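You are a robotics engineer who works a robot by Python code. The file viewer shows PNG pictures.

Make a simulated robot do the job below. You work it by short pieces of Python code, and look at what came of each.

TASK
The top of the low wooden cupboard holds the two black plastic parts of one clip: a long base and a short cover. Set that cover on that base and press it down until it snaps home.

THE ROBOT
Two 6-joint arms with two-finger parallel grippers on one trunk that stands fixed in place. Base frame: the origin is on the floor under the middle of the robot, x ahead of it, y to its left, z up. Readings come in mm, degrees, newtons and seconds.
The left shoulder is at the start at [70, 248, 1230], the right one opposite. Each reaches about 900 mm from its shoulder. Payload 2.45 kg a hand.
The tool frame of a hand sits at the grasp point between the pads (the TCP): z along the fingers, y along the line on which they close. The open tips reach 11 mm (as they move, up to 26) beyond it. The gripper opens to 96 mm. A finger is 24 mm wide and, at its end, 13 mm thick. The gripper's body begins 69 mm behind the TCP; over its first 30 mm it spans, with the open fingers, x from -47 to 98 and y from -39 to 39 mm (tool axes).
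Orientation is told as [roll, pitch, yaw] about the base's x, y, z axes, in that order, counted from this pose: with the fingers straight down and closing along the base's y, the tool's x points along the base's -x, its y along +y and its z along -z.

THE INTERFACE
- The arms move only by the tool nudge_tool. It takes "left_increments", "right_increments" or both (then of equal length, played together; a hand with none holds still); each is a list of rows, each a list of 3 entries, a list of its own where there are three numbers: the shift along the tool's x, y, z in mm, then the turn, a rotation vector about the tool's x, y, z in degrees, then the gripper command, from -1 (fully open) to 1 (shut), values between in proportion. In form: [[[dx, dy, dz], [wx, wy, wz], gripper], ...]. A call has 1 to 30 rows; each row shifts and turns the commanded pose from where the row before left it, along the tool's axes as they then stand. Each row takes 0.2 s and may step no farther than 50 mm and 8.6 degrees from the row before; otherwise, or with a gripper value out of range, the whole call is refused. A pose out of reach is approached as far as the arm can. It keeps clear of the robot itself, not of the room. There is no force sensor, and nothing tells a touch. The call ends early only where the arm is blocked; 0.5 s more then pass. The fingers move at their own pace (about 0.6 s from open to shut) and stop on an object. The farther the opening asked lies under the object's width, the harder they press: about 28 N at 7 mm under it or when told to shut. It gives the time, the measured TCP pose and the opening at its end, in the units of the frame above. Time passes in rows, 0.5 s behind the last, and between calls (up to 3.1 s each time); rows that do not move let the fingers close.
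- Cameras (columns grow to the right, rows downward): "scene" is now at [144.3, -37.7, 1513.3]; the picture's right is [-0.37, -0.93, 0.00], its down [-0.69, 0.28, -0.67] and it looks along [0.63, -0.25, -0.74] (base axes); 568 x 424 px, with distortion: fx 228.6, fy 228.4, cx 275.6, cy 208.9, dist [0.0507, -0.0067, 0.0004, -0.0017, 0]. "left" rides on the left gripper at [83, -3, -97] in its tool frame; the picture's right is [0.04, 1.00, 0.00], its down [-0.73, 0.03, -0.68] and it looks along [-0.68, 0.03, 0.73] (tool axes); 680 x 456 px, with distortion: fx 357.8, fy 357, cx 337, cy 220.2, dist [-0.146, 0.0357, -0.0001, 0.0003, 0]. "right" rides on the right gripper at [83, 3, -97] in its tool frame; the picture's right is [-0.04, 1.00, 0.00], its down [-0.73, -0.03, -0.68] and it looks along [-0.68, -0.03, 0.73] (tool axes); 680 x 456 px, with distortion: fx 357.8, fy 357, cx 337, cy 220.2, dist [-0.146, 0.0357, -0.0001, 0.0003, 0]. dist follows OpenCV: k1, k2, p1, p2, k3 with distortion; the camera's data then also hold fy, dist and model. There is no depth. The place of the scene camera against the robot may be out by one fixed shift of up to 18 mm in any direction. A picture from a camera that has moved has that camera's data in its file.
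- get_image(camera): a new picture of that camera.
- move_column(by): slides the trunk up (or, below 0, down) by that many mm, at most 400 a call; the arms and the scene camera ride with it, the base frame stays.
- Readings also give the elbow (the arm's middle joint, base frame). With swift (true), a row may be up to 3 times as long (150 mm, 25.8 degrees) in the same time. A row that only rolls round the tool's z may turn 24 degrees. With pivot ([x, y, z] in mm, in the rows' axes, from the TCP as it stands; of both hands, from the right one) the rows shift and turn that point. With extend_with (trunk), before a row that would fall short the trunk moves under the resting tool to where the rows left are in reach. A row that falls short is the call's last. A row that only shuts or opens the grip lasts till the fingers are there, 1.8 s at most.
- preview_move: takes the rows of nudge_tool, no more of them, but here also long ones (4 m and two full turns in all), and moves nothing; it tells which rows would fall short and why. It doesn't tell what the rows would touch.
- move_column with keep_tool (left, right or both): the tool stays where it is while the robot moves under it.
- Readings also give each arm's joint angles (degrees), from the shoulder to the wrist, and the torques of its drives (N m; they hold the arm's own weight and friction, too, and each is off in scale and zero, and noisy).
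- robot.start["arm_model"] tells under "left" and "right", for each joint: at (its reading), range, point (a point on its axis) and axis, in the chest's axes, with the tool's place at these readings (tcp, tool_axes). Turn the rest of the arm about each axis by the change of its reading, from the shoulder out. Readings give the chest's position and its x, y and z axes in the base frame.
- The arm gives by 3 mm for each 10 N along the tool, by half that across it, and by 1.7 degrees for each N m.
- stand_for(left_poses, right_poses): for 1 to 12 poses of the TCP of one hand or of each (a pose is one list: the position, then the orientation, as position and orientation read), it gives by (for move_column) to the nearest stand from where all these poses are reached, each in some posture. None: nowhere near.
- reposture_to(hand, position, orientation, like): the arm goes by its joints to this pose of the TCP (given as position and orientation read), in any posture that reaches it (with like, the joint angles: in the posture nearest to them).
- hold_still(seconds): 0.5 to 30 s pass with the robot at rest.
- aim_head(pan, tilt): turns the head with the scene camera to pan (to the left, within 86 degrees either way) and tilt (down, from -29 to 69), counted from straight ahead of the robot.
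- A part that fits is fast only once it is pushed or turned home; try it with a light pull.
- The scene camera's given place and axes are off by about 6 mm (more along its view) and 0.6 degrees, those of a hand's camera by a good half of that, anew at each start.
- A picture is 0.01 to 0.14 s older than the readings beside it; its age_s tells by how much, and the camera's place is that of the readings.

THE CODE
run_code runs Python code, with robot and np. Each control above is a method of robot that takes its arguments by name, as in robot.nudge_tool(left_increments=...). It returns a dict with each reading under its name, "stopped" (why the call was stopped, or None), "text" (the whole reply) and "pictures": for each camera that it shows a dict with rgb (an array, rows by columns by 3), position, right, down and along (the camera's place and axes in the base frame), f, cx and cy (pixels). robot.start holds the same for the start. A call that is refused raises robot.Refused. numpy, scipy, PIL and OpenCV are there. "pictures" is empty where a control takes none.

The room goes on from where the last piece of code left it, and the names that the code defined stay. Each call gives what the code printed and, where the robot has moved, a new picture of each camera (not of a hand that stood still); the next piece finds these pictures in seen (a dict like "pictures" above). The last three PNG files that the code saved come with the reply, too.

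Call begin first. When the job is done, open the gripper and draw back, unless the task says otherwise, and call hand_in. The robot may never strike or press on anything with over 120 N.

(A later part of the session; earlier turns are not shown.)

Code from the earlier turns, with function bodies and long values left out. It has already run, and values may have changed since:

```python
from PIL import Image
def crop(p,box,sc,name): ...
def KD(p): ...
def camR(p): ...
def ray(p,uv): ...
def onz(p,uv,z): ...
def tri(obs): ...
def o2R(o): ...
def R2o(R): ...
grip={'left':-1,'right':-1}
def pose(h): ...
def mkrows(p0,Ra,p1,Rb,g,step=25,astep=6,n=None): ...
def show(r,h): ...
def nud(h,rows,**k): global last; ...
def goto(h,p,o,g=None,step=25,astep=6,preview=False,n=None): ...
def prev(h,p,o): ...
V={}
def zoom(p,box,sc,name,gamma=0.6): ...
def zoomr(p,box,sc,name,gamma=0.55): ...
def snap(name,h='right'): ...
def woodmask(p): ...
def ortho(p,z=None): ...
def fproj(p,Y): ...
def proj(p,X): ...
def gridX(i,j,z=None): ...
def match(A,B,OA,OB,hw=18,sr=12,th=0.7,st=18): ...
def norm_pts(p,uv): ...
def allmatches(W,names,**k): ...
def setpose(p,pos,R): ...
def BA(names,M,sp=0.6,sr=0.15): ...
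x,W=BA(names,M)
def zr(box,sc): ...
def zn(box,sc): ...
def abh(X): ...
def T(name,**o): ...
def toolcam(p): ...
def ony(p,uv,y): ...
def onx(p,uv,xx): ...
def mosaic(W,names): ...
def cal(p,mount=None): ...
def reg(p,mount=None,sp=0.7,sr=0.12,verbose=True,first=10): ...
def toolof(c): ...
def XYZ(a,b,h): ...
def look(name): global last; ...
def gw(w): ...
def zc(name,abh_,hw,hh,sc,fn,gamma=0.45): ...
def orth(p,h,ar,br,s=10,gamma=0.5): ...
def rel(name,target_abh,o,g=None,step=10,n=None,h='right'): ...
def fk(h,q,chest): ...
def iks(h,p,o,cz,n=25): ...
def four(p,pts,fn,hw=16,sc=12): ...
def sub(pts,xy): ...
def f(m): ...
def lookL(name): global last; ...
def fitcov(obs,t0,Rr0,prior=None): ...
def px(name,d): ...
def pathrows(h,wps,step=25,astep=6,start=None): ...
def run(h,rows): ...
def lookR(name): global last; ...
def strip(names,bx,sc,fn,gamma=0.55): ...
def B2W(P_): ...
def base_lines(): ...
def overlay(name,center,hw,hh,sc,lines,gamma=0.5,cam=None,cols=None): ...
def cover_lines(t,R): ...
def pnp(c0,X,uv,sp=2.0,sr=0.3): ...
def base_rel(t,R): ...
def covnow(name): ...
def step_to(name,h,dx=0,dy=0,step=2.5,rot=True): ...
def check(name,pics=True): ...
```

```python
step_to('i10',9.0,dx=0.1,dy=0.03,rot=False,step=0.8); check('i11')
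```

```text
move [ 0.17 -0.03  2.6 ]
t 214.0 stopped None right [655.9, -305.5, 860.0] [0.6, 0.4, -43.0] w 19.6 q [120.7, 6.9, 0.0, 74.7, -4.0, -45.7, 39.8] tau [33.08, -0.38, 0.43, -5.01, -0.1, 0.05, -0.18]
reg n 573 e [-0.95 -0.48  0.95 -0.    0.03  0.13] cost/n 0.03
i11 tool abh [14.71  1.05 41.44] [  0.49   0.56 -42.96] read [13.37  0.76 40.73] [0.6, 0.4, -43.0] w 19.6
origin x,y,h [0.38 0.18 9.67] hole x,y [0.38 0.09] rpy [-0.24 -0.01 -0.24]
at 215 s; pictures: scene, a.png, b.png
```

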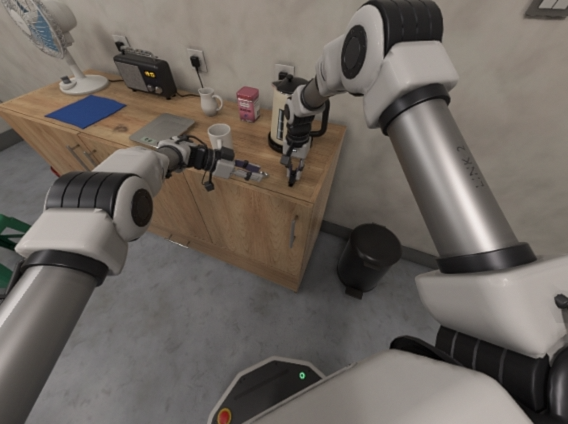

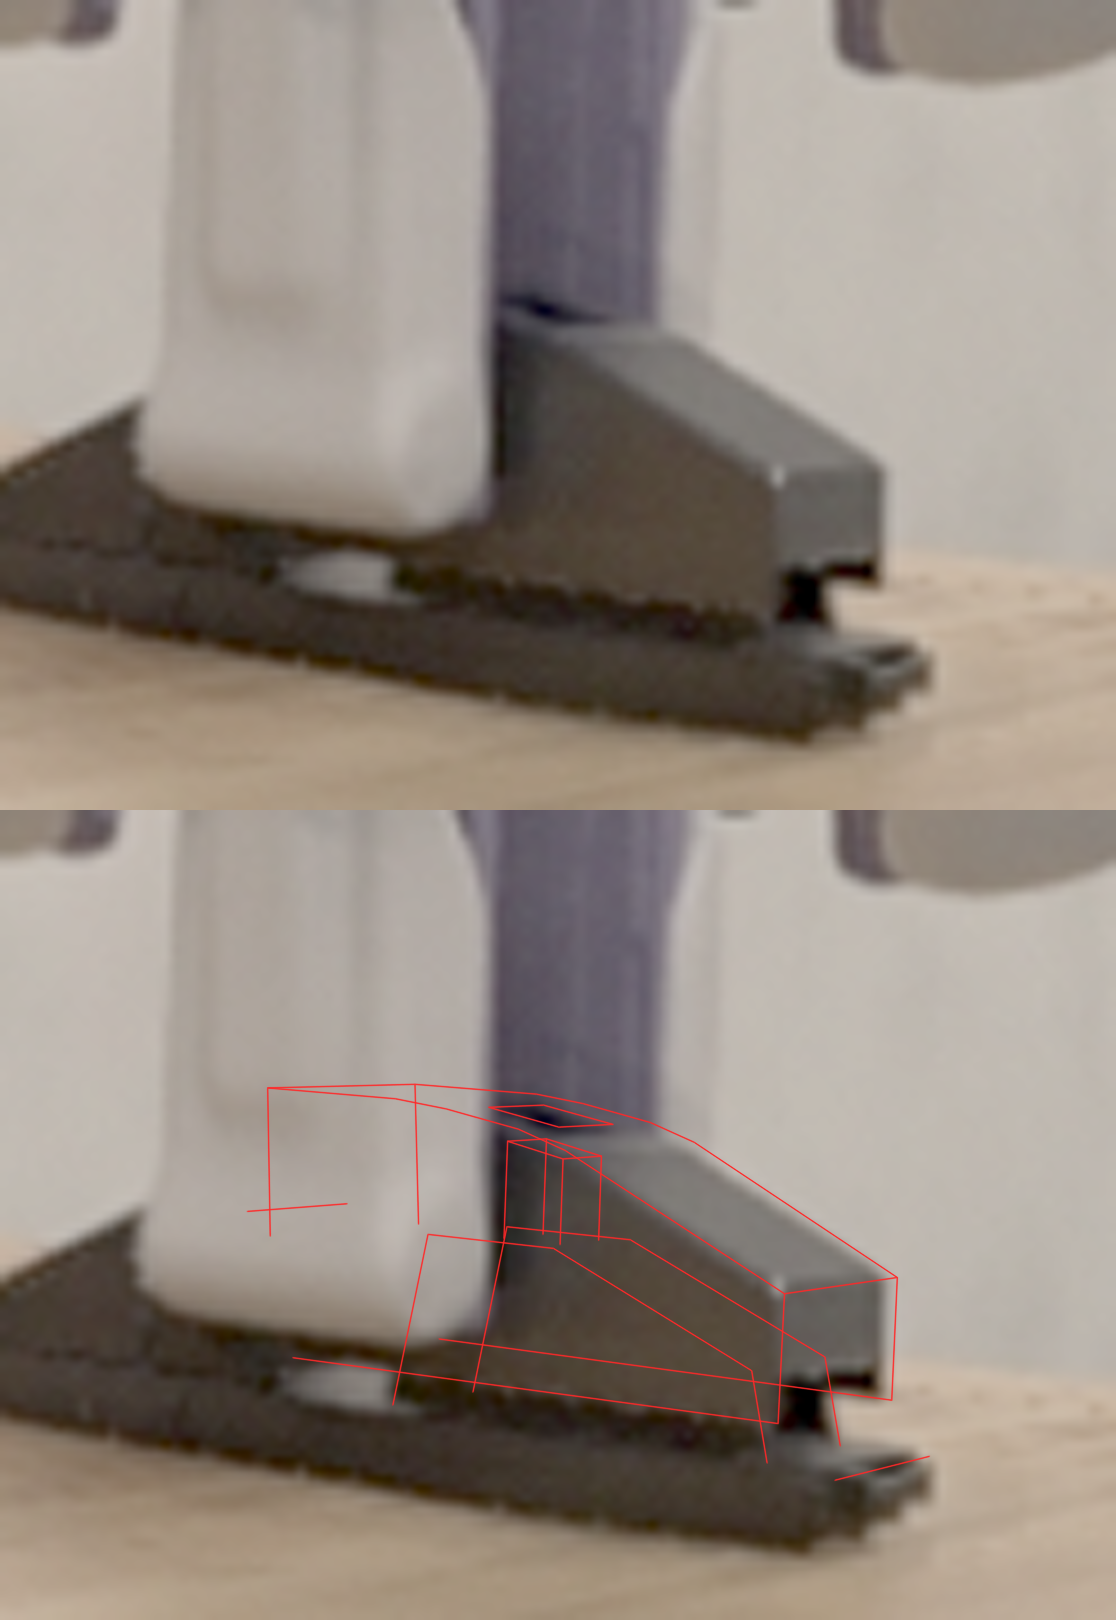

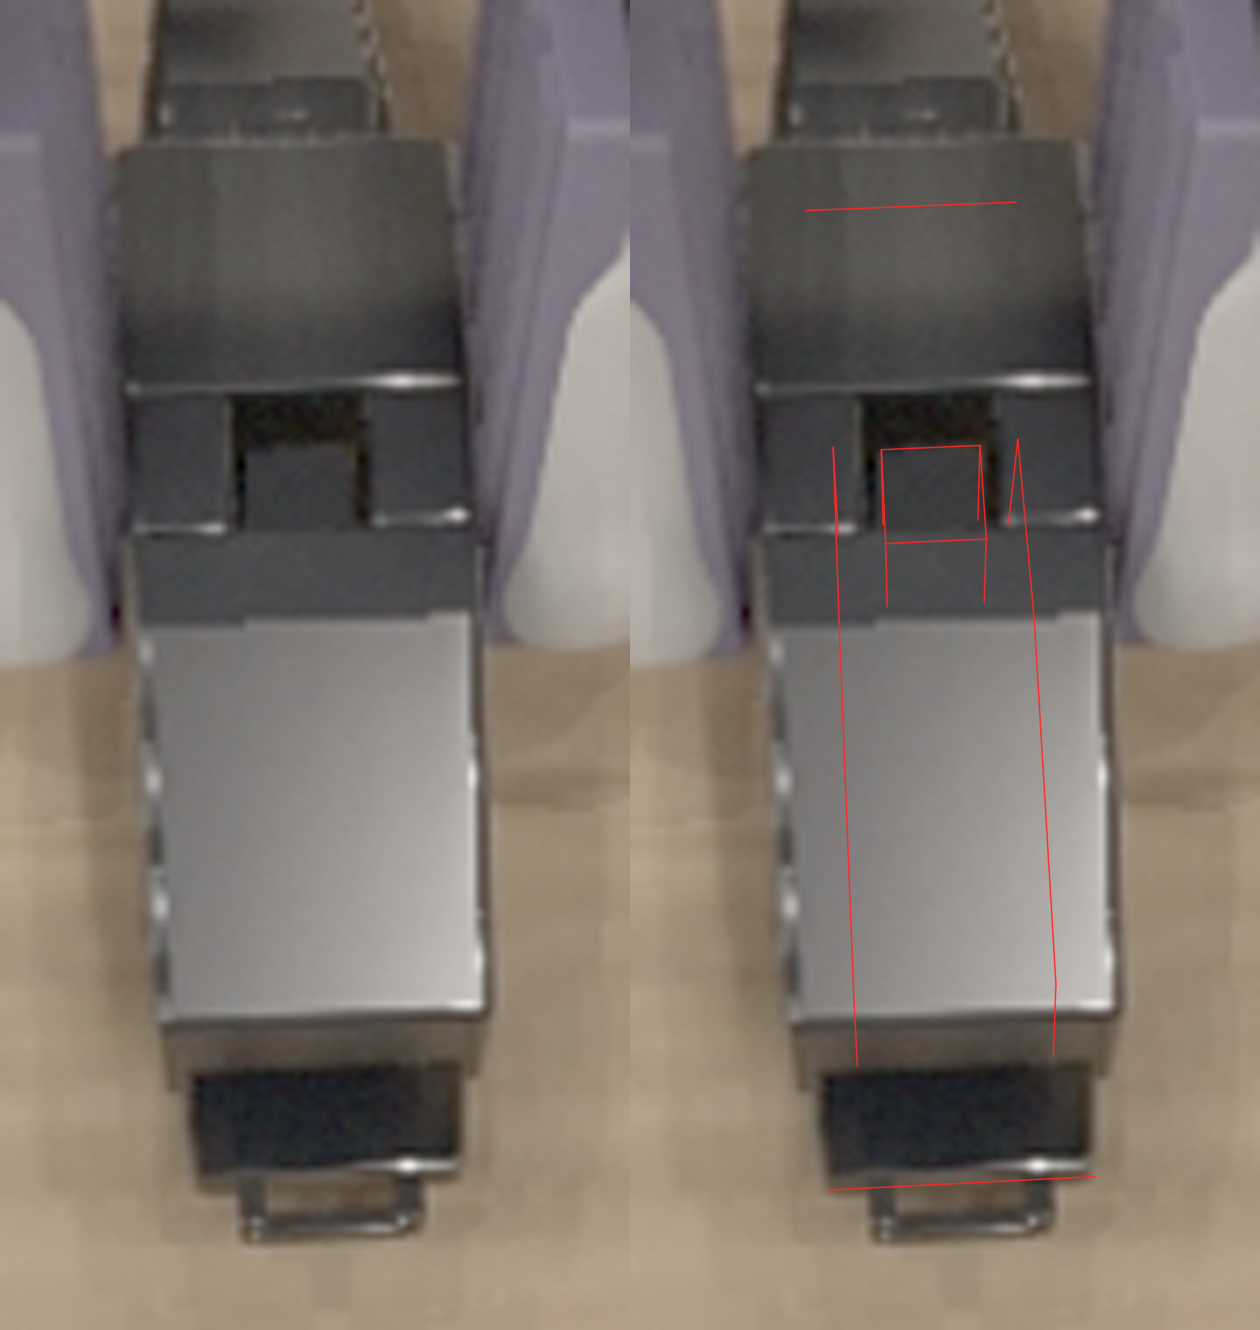

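```python
step_to('i11',6.2,dx=0.15,dy=0.05,rot=False,step=0.7); check('i12')
```

```text
move [ 0.2  -0.07  3.47]
t 215.7 stopped None right [656.8, -305.7, 856.5] [0.6, 0.3, -43.0] w 19.6 q [120.4, 6.9, 0.0, 74.8, -4.0, -45.3, 39.8] tau [30.77, -0.74, 0.84, -3.94, -0.26, 0.07, -0.11]
reg n 569 e [ 0.07 -0.24  0.81  0.07  0.03  0.03] cost/n 0.025
i12 tool abh [14.05  0.98 38.64] [  0.53   0.4  -42.95] read [13.73  1.25 37.43] [0.6, 0.3, -43.0] w 19.6
origin x,y,h [-0.19  0.14  6.84] hole x,y [-0.24  0.05] rpy [-0.28  0.15 -0.24]
at 216 s; pictures: scene, a.png, b.png
```

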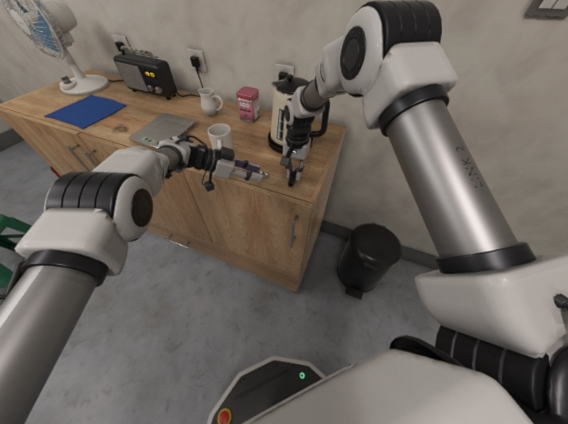

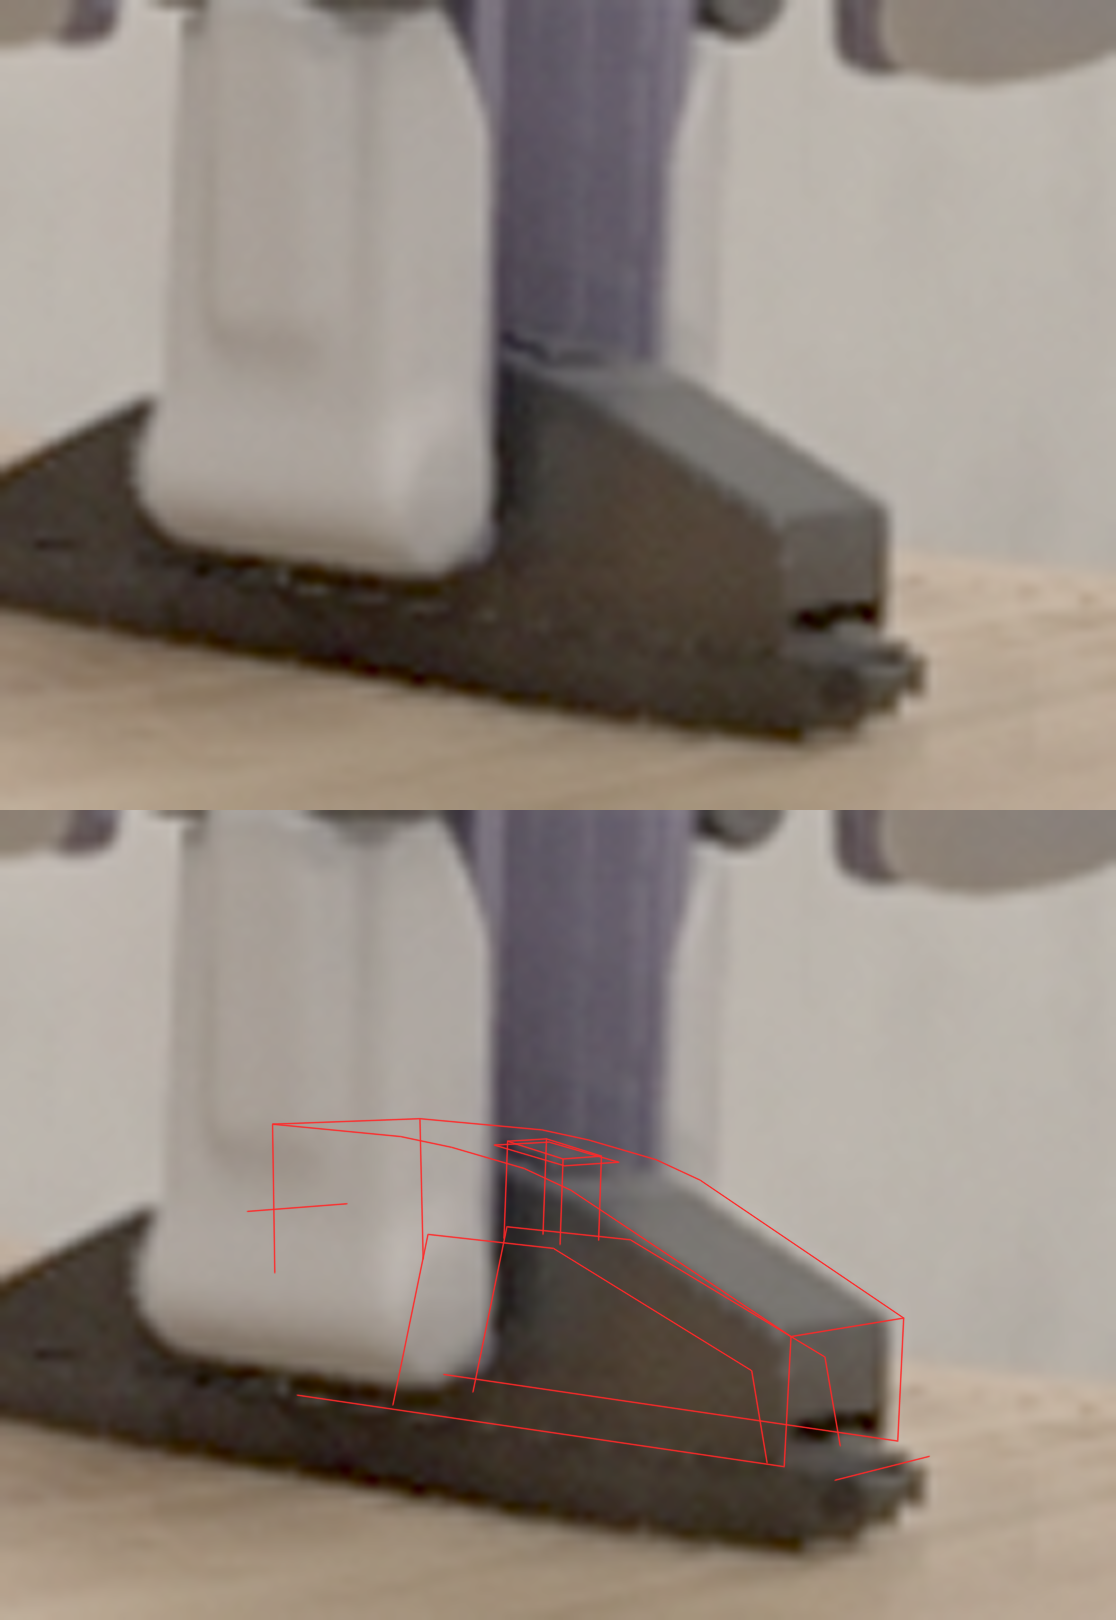

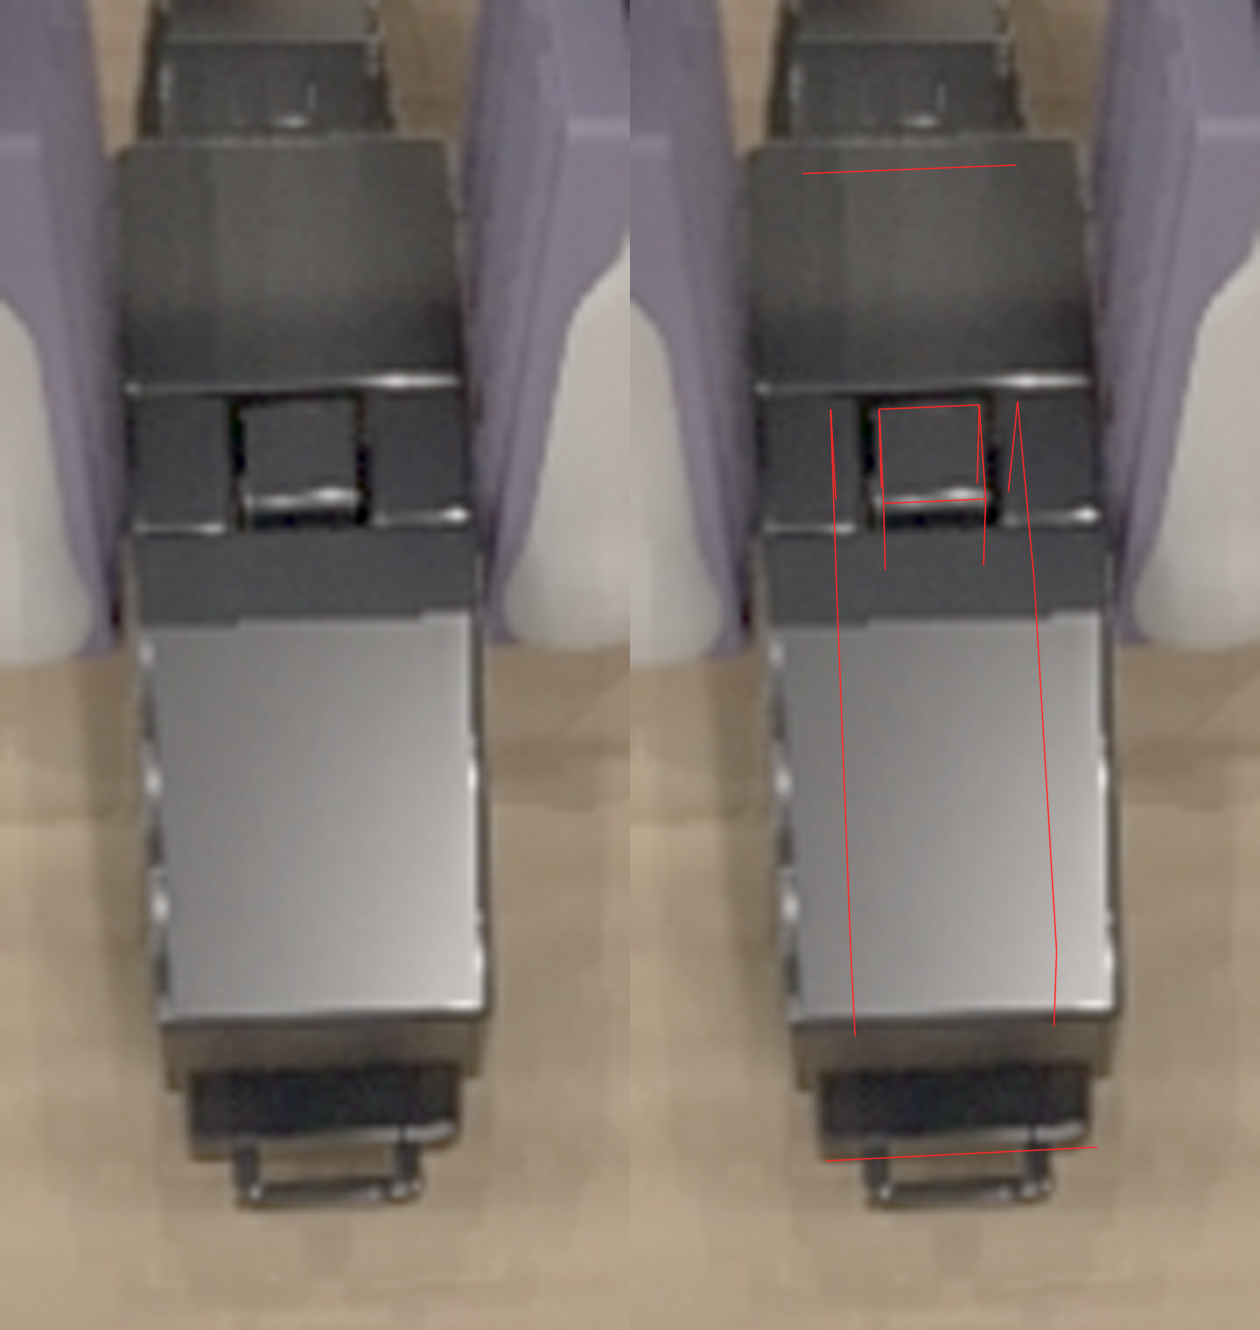

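```python
g=grip['right']
nud('right',[[[0,0,0.6],[0,0,0],g]]*4); check('i13')
```

```text
t 217.2 stopped None right [656.7, -305.8, 856.2] [0.5, 0.3, -43.0] w 19.6 q [120.3, 6.9, 0.0, 74.8, -4.1, -45.1, 39.9] tau [27.27, -1.46, 0.33, -3.23, -0.04, -0.25, -0.06]
reg n 563 e [ 0.81 -1.36  1.25  0.07  0.12  0.04] cost/n 0.032
i13 tool abh [14.06  0.94 37.99] [  0.58   0.25 -42.96] read [12.32  1.12 36.63] [0.5, 0.3, -43.0] w 19.6
origin x,y,h [-0.1   0.13  6.17] hole x,y [-0.2   0.02] rpy [-0.33  0.3  -0.24]
at 218 s; pictures: scene, a.png, b.png
```

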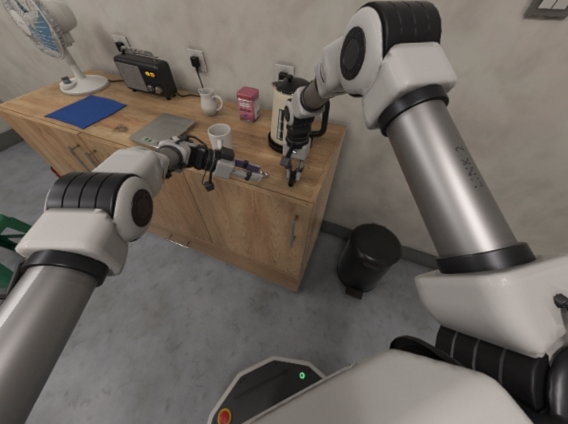

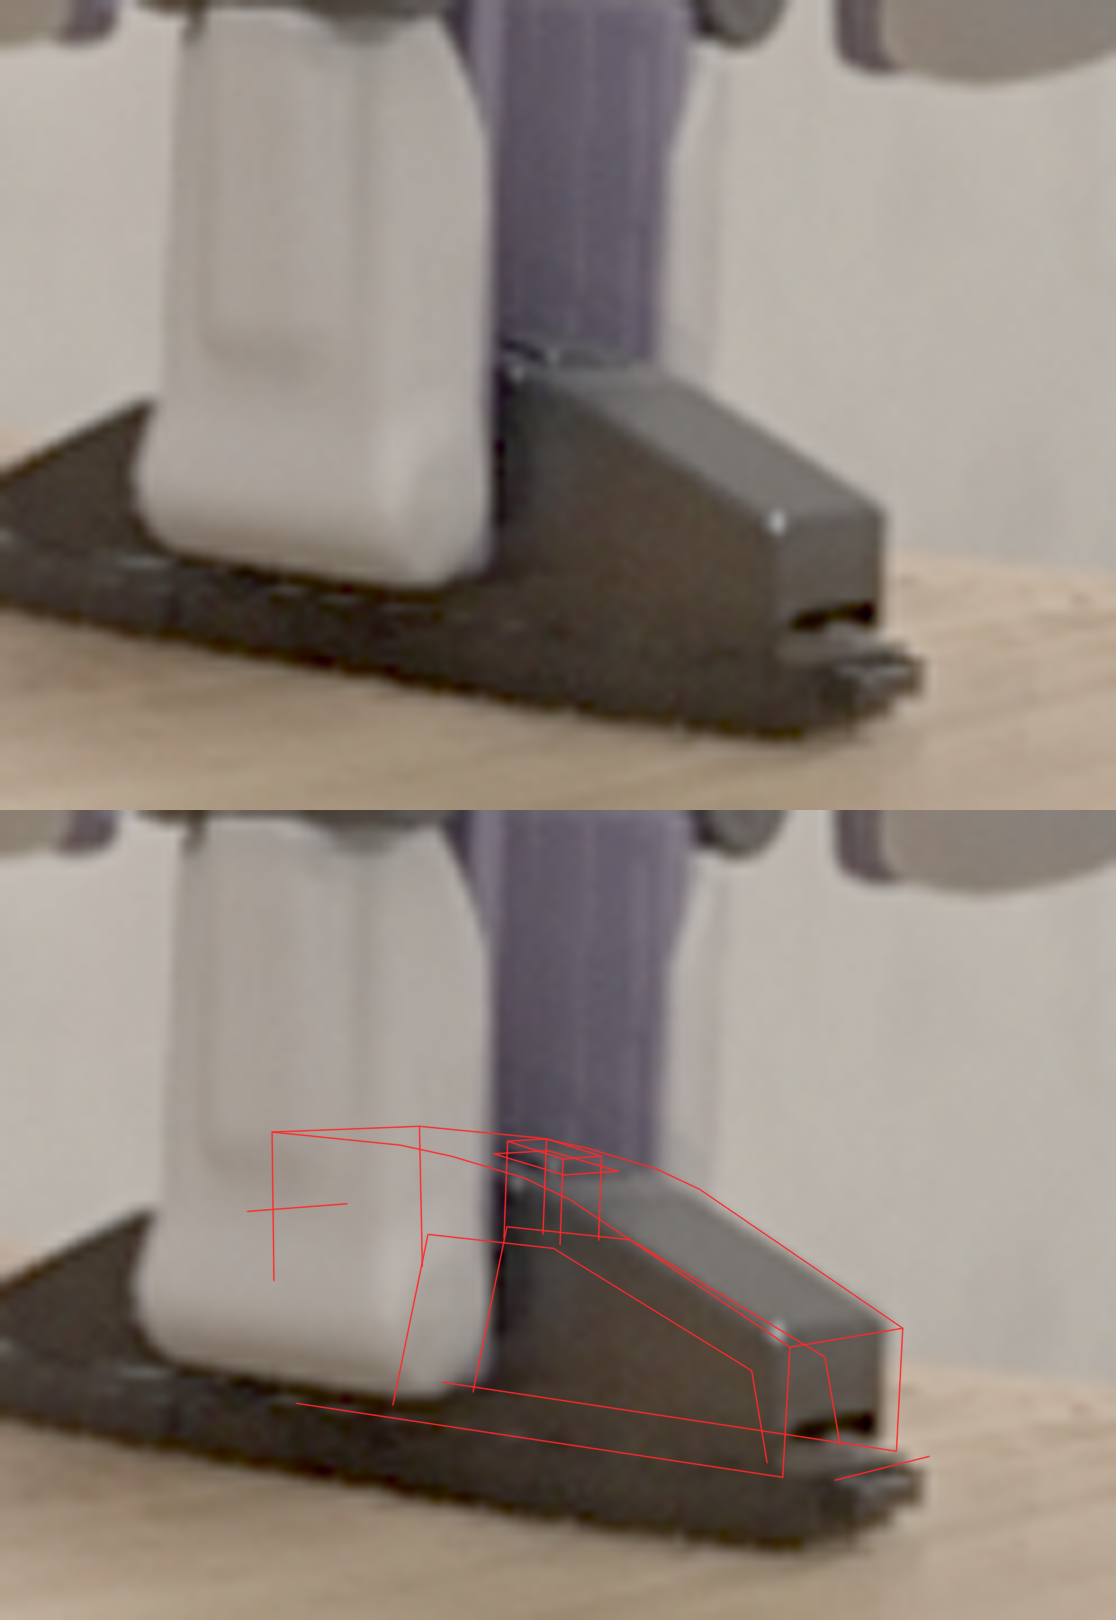

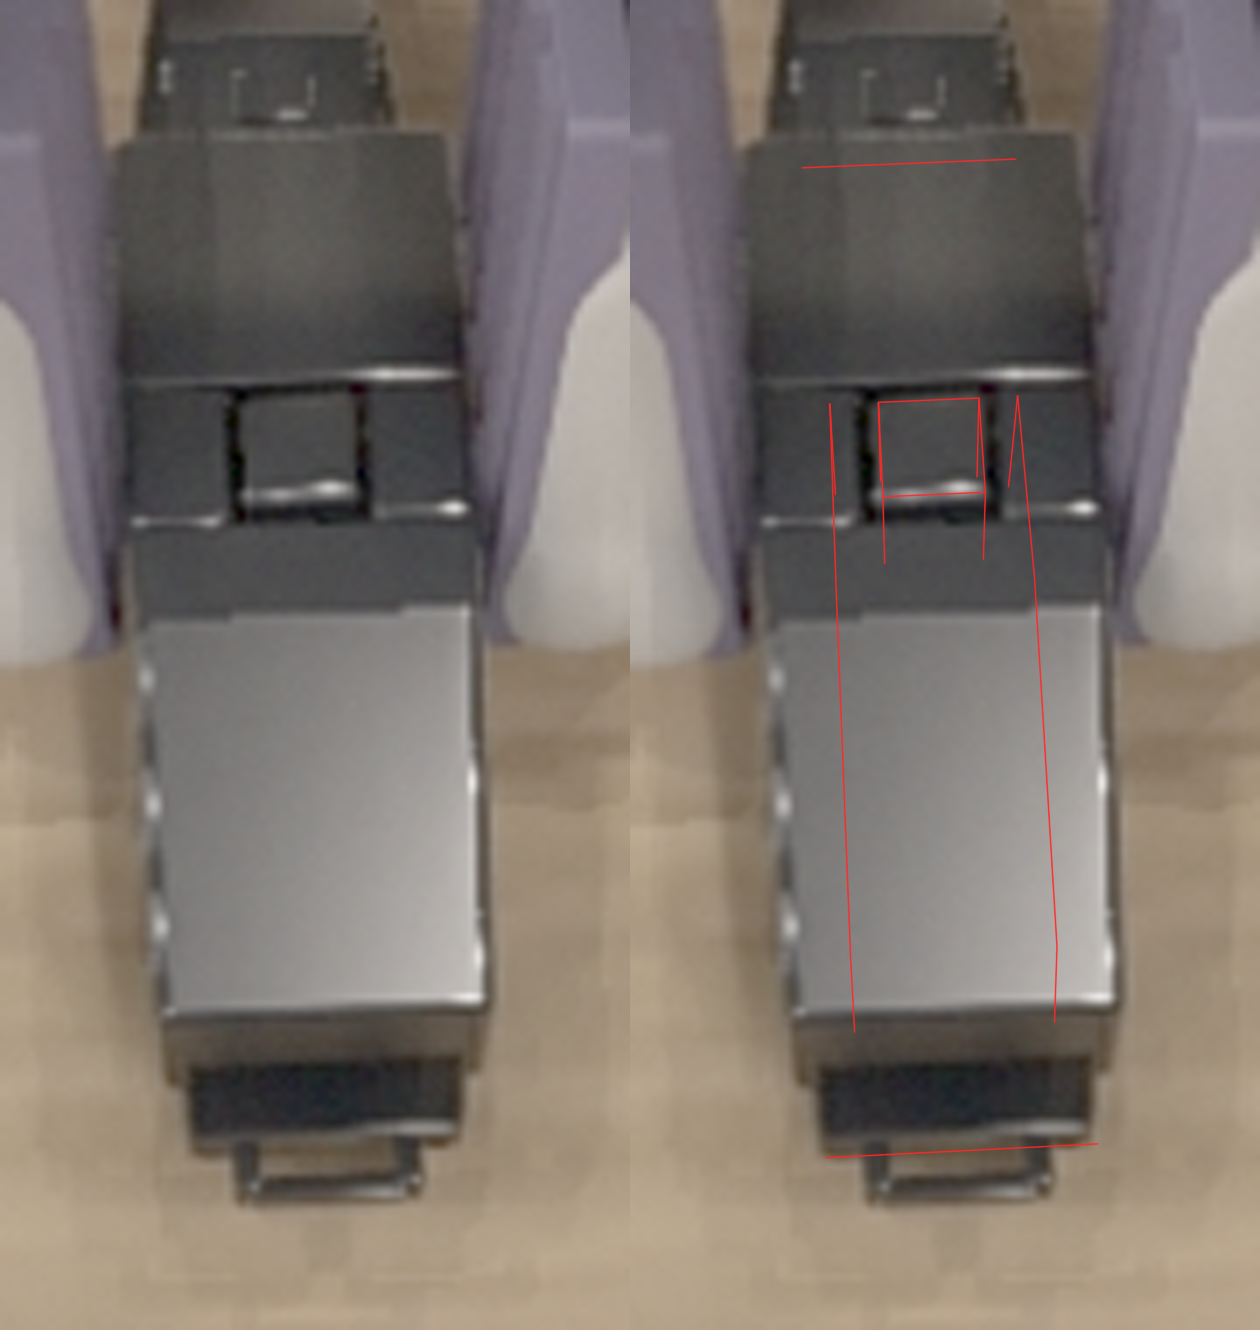

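```python
nud('right',[[[0,0,-1.0],[0,0,0],g]]*9); check('i14')
```

```text
t 219.7 stopped None right [656.0, -306.0, 861.3] [0.5, 0.5, -43.0] w 19.6 q [121.0, 7.0, 0.0, 74.9, -4.1, -45.8, 39.8] tau [35.57, -0.69, 0.35, -5.21, -0.01, 0.03, -0.14]
reg n 571 e [-0.21 -0.11  0.11 -0.04  0.06 -0.  ] cost/n 0.023
i14 tool abh [14.33  0.67 43.41] [  0.51   0.56 -42.96] read [13.3   0.69 42.23] [0.5, 0.5, -43.0] w 19.6
origin x,y,h [-0.01 -0.19 11.64] hole x,y [-0.01 -0.27] rpy [-0.26 -0.01 -0.25]
at 220 s; pictures: scene, right, a.png, b.png
```

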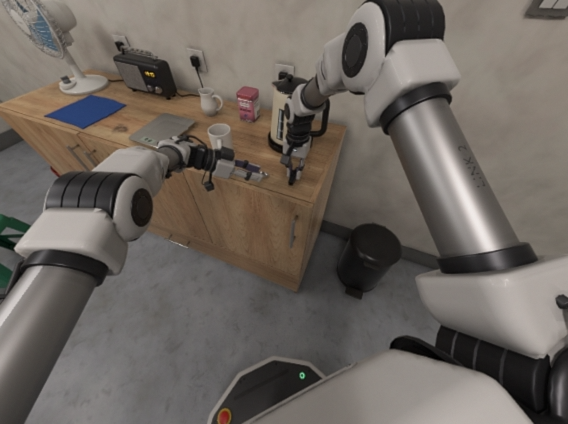

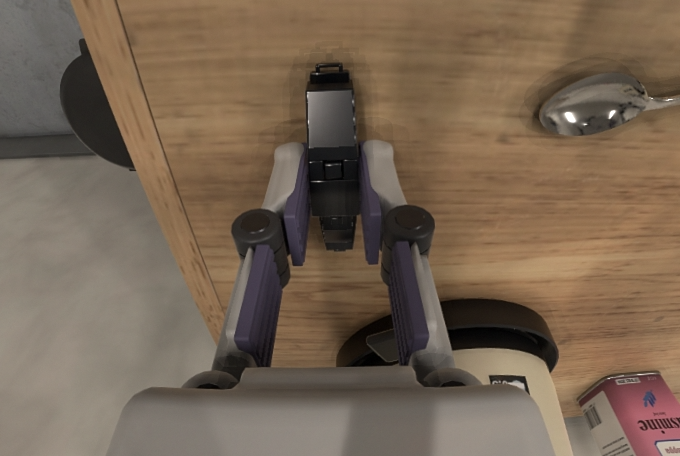

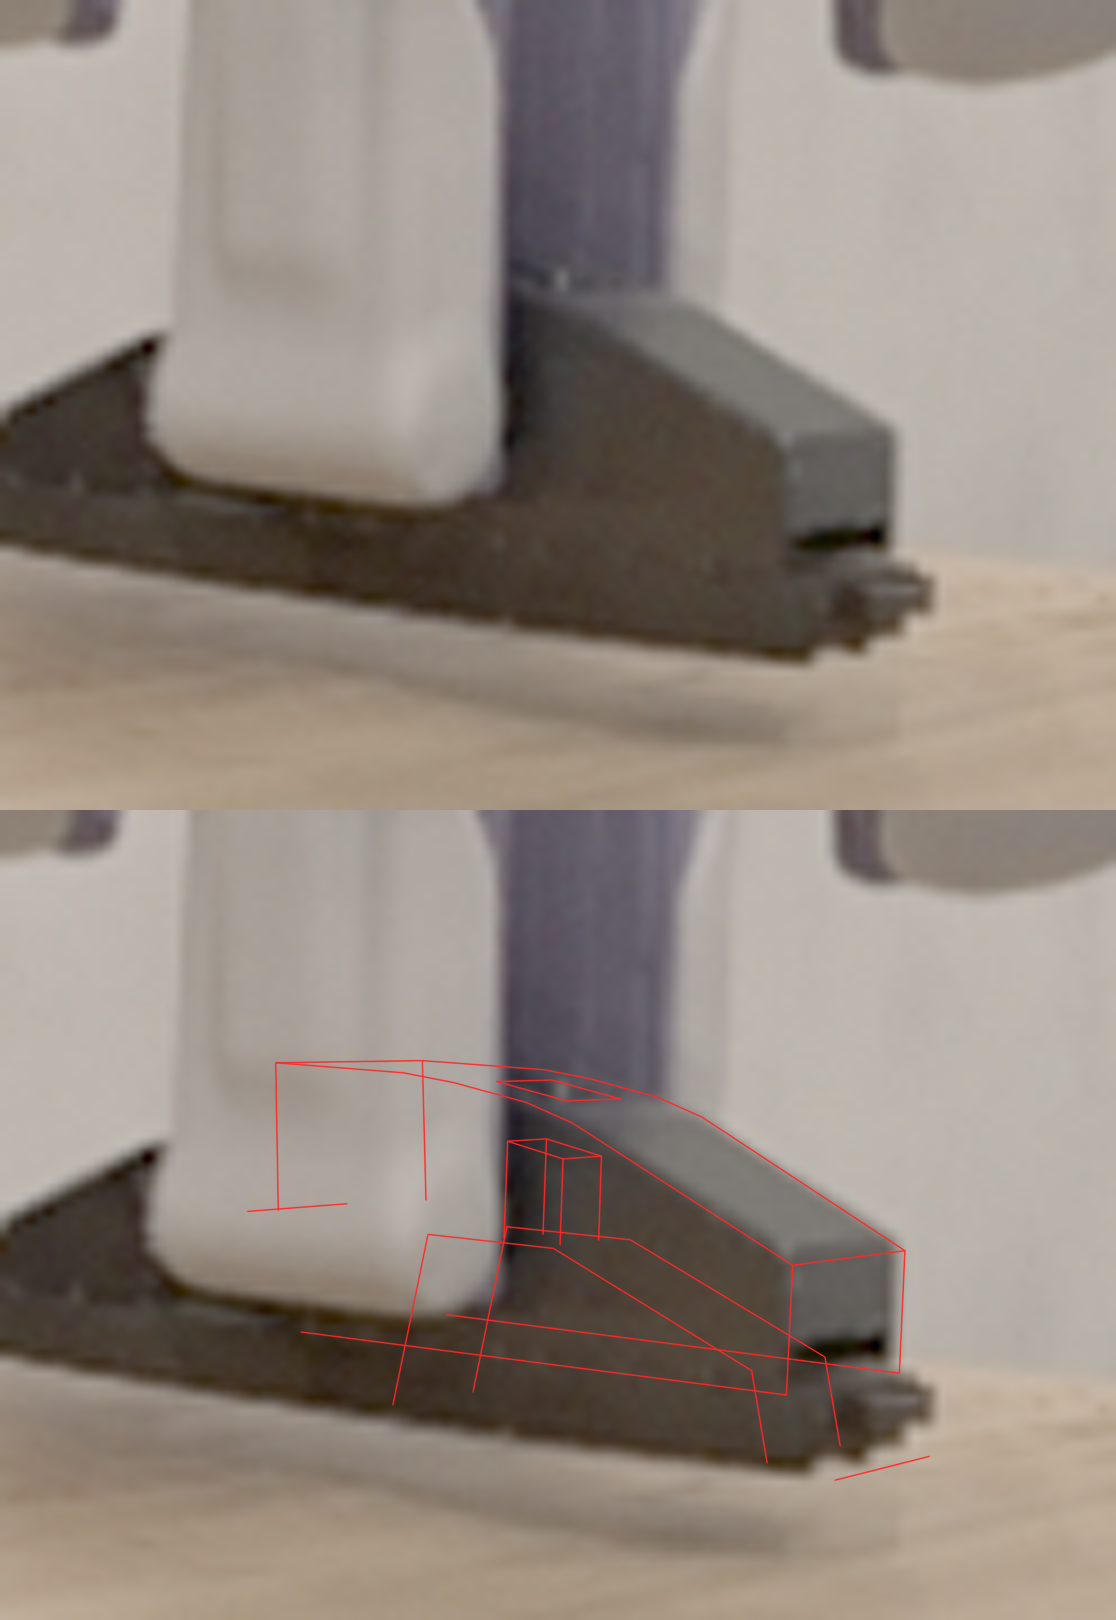

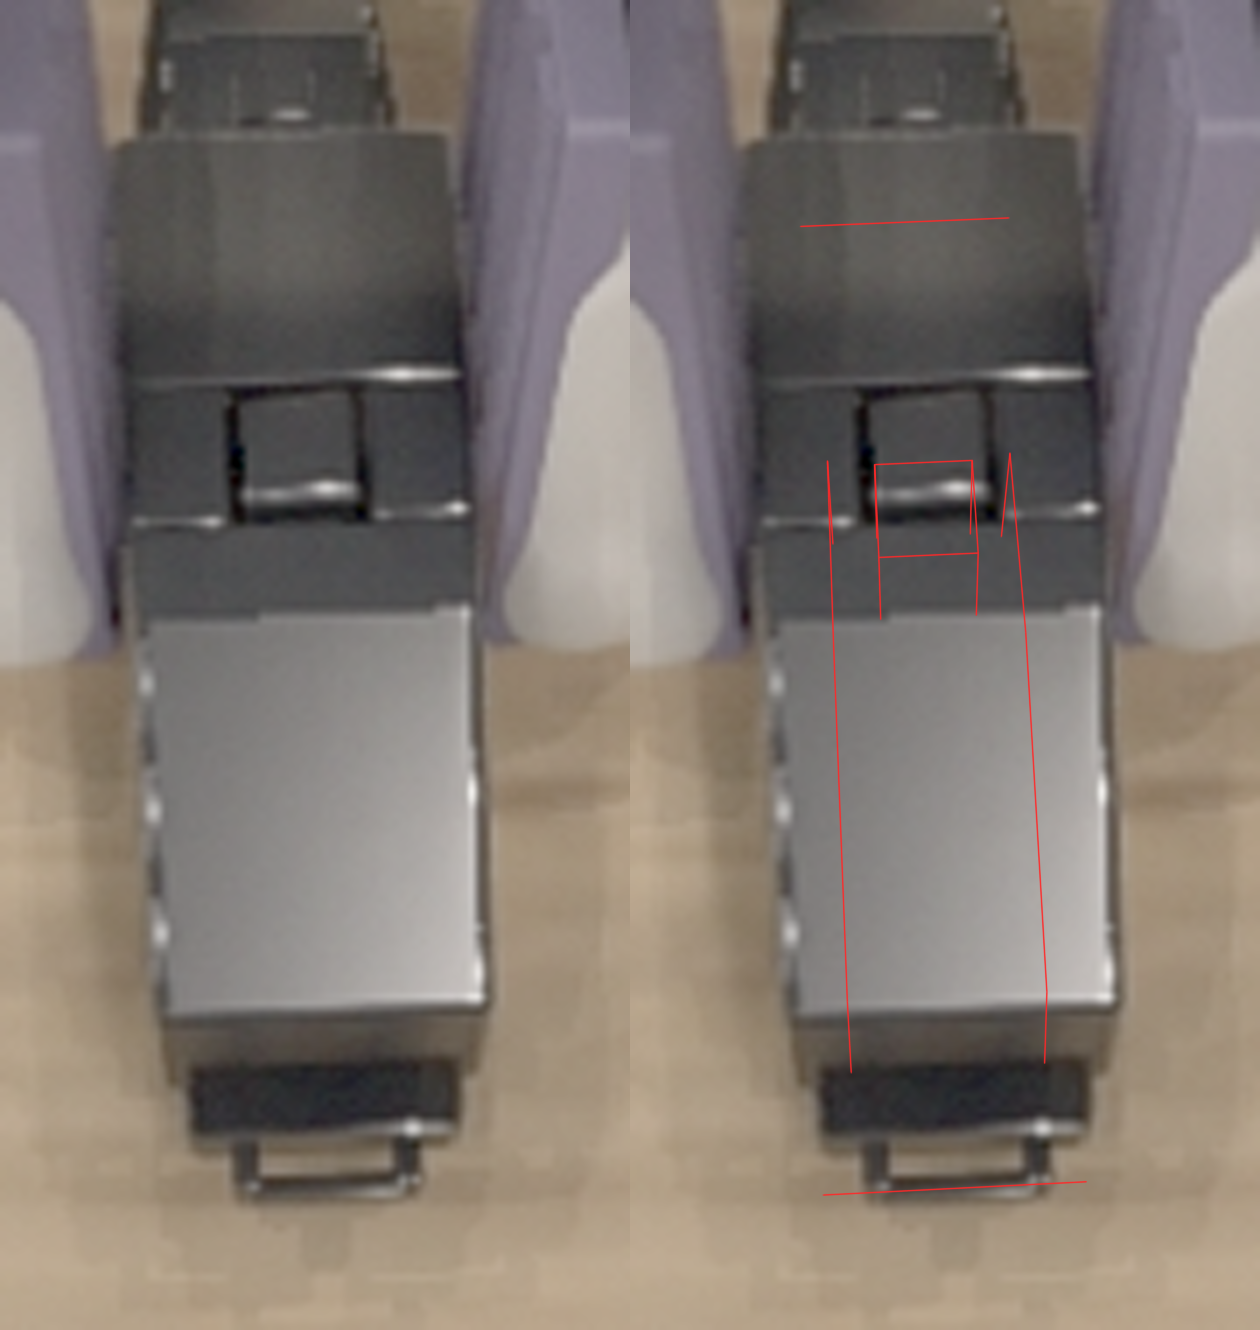

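```python
nud('right',[[[0,0,0.9],[0,0,0],g]]*6); check('i15',False)
nud('right',[[[0,0,0],[0,0,0],gw(24)]])
nud('right',[[[0,0,0],[0,0,0],gw(45)]]); grip['right']=gw(45)
look('i16')
nud('right',[[[0,0,-6],[0,0,0],grip['right']]]*7)
look('i17'); snap('e1','left')
cam=dict(W['s3']); cam['rgb']=V['e1']['rgb']
Image.fromarray(overlay('e1',B2W([10,0,16])[0],70,35,10,[],cam=cam,gamma=0.45)).save('a.png')
Image.fromarray(overlay('i17',B2W([12,0,16])[0],45,85,7,[])).save('b.png')
```

```text
t 221.7 stopped None right [655.7, -306.1, 856.9] [0.5, 0.5, -43.0] w 19.6 q [120.5, 6.9, 0.0, 74.9, -4.0, -45.2, 39.8] tau [35.07, -1.16, 0.18, -4.96, -0.05, -0.08, -0.1]
reg n 570 e [ 0.73 -0.12  0.5   0.13  0.03 -0.  ] cost/n 0.028
i15 tool abh [13.93  0.52 38.31] [  0.49   0.49 -42.96] read [13.16  0.26 37.73] [0.5, 0.4, -43.0] w 19.6
origin x,y,h [-0.38 -0.33  6.52] hole x,y [-0.41 -0.41] rpy [-0.24  0.06 -0.25]
t 222.8 stopped None right [656.7, -305.3, 856.4] [0.5, 0.5, -43.0] w 23.9 q [120.4, 6.9, 0.0, 74.7, -3.9, -45.4, 39.8] tau [36.01, -0.88, 0.53, -5.33, -0.01, 0.04, -0.18]
t 223.4 stopped None right [655.7, -305.5, 855.9] [0.5, 0.7, -42.9] w 45.0 q [120.4, 6.9, 0.0, 74.8, -3.9, -45.3, 39.7] tau [35.83, -0.69, 0.33, -5.37, -0.11, -0.02, -0.16]
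reg n 490 e [0.08 0.42 1.38 0.19 0.08 0.06] cost/n 0.031
i16 tool abh [13.72  0.78 37.74] [  0.48   0.66 -42.95] read [12.95  0.76 36.73] [0.5, 0.6, -43.0] w 45.0
t 225.8 stopped None right [656.6, -306.9, 897.4] [0.5, 0.6, -43.0] w 45.0 q [124.6, 7.0, 0.0, 74.9, -4.3, -49.4, 40.0] tau [34.32, -1.41, 0.36, -5.82, 0.01, -0.11, -0.12]
reg n 538 e [ 0.6  -0.28  1.13  0.05  0.    0.02] cost/n 0.028
i17 tool abh [14.78  0.59 79.88] [  0.49   0.67 -42.95] read [14.29  0.39 78.63] [0.5, 0.6, -43.0] w 45.0
at 226 s; pictures: scene, right, a.png, b.png
```

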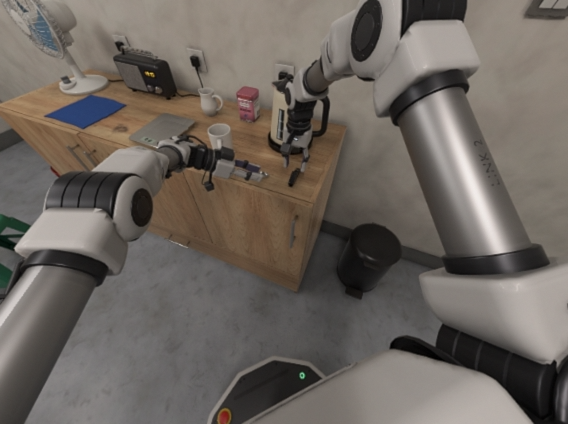

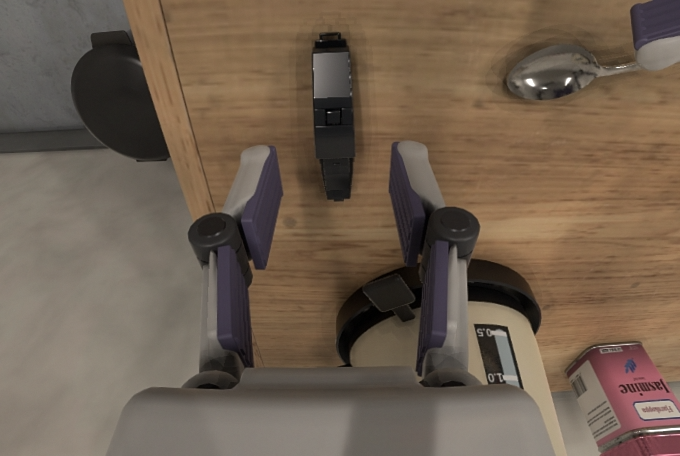

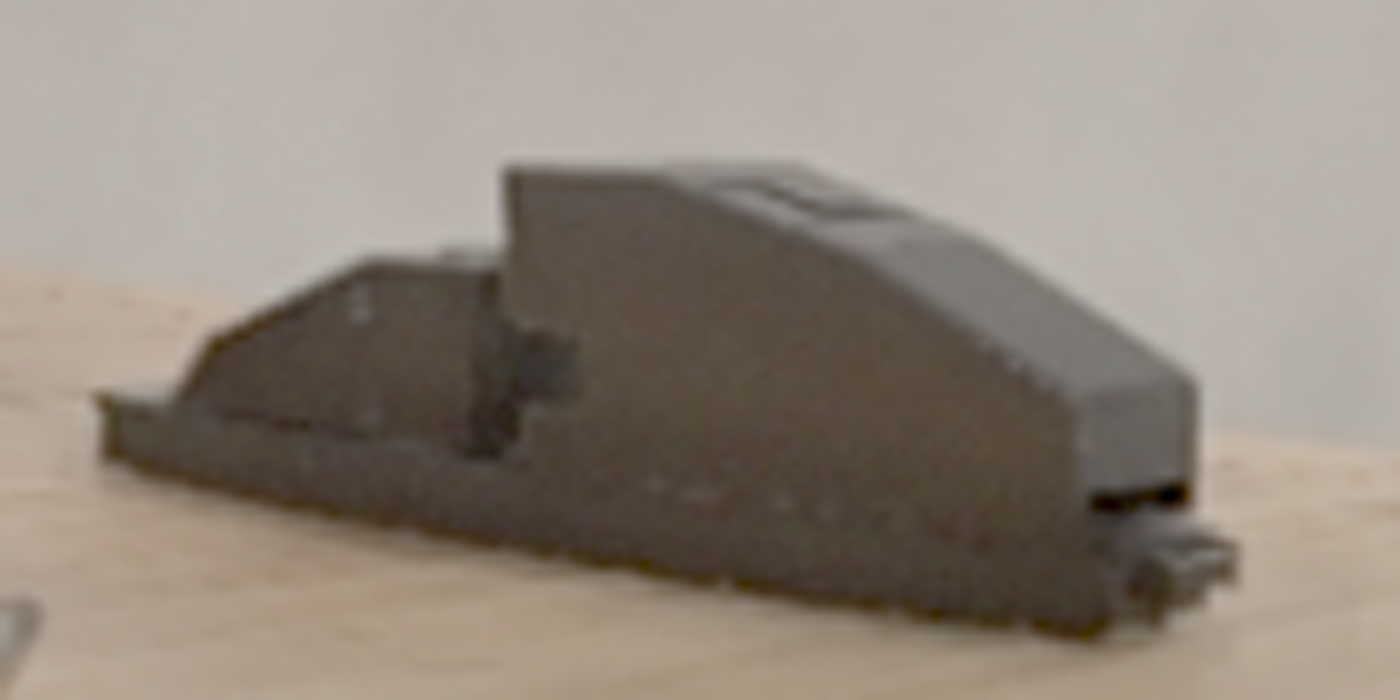

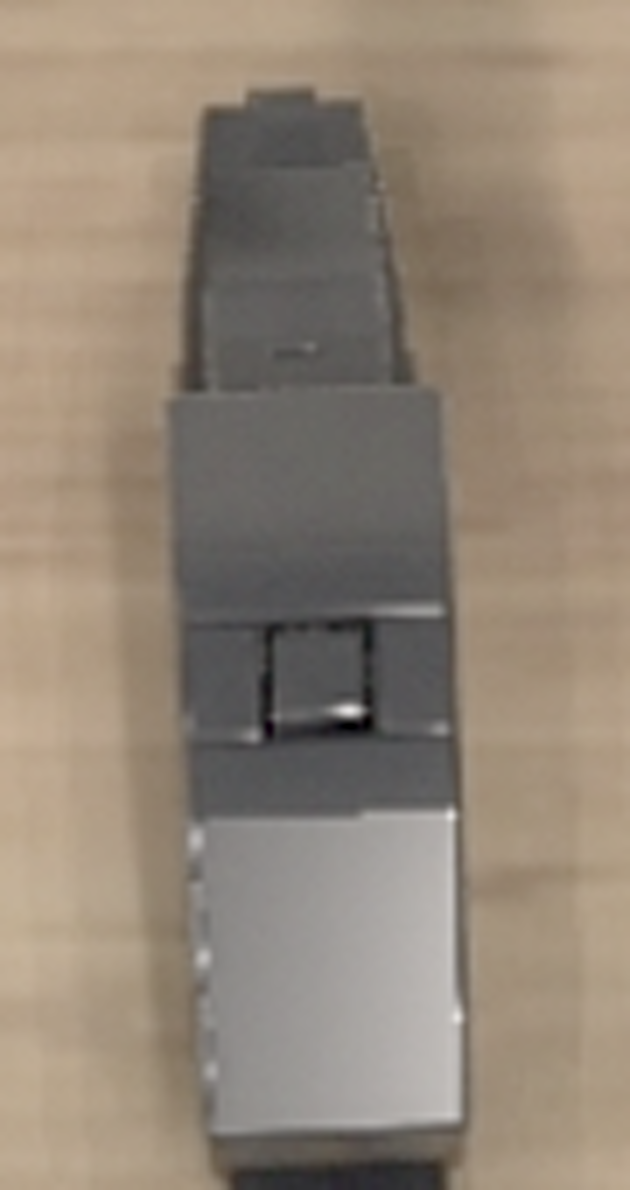

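```python
run('left',pathrows('left',[([650,-60,905],[0,-60,-96]),([590,150,920],[0,-45,-85]),([560,250,940],[0,-35,-70])],step=25))
grip['right']=-1
run('right',pathrows('right',[([640,-320,915],[0,0,48]),([642,-320,880],[0,-20,48]),([640,-318,866],[0,-36,48])],step=15))
look('e2')
Image.fromarray(overlay('e2',B2W([15,0,14])[0],120,55,6,[],gamma=0.45)).save('a.png')
Image.fromarray(overlay('e2',B2W([-3,0,12])[0],70,40,10,[],gamma=0.4)).save('b.png')
```

```text
t 230.6 stopped None left [558.8, 252.1, 939.9] [0.0, -35.2, -70.1] w 30.3 q [140.7, 21.6, 0.0, 107.7, -143.8, 32.5, 64.1] tau [24.02, -5.96, 0.37, -7.01, 0.51, 0.58, -0.09]
t 235.6 stopped None right [640.6, -320.1, 864.3] [-0.1, -35.4, 48.4] w 95.9 q [126.8, 24.6, 0.0, 94.0, 49.1, -24.9, -114.3] tau [30.29, -3.87, 0.29, -4.09, 0.2, -0.38, -0.06]
reg n 295 e [-0.8  -0.47 -0.87  0.01 -0.03  0.01] cost/n 0.098
e2 tool abh [ 12.26 -21.23  45.31] [ -0.13 -35.48  48.34] read [ 11.99 -20.3   45.23] [-0.1, -35.4, 48.4] w 95.9
at 236 s; pictures: scene, right, left, a.png, b.png
```

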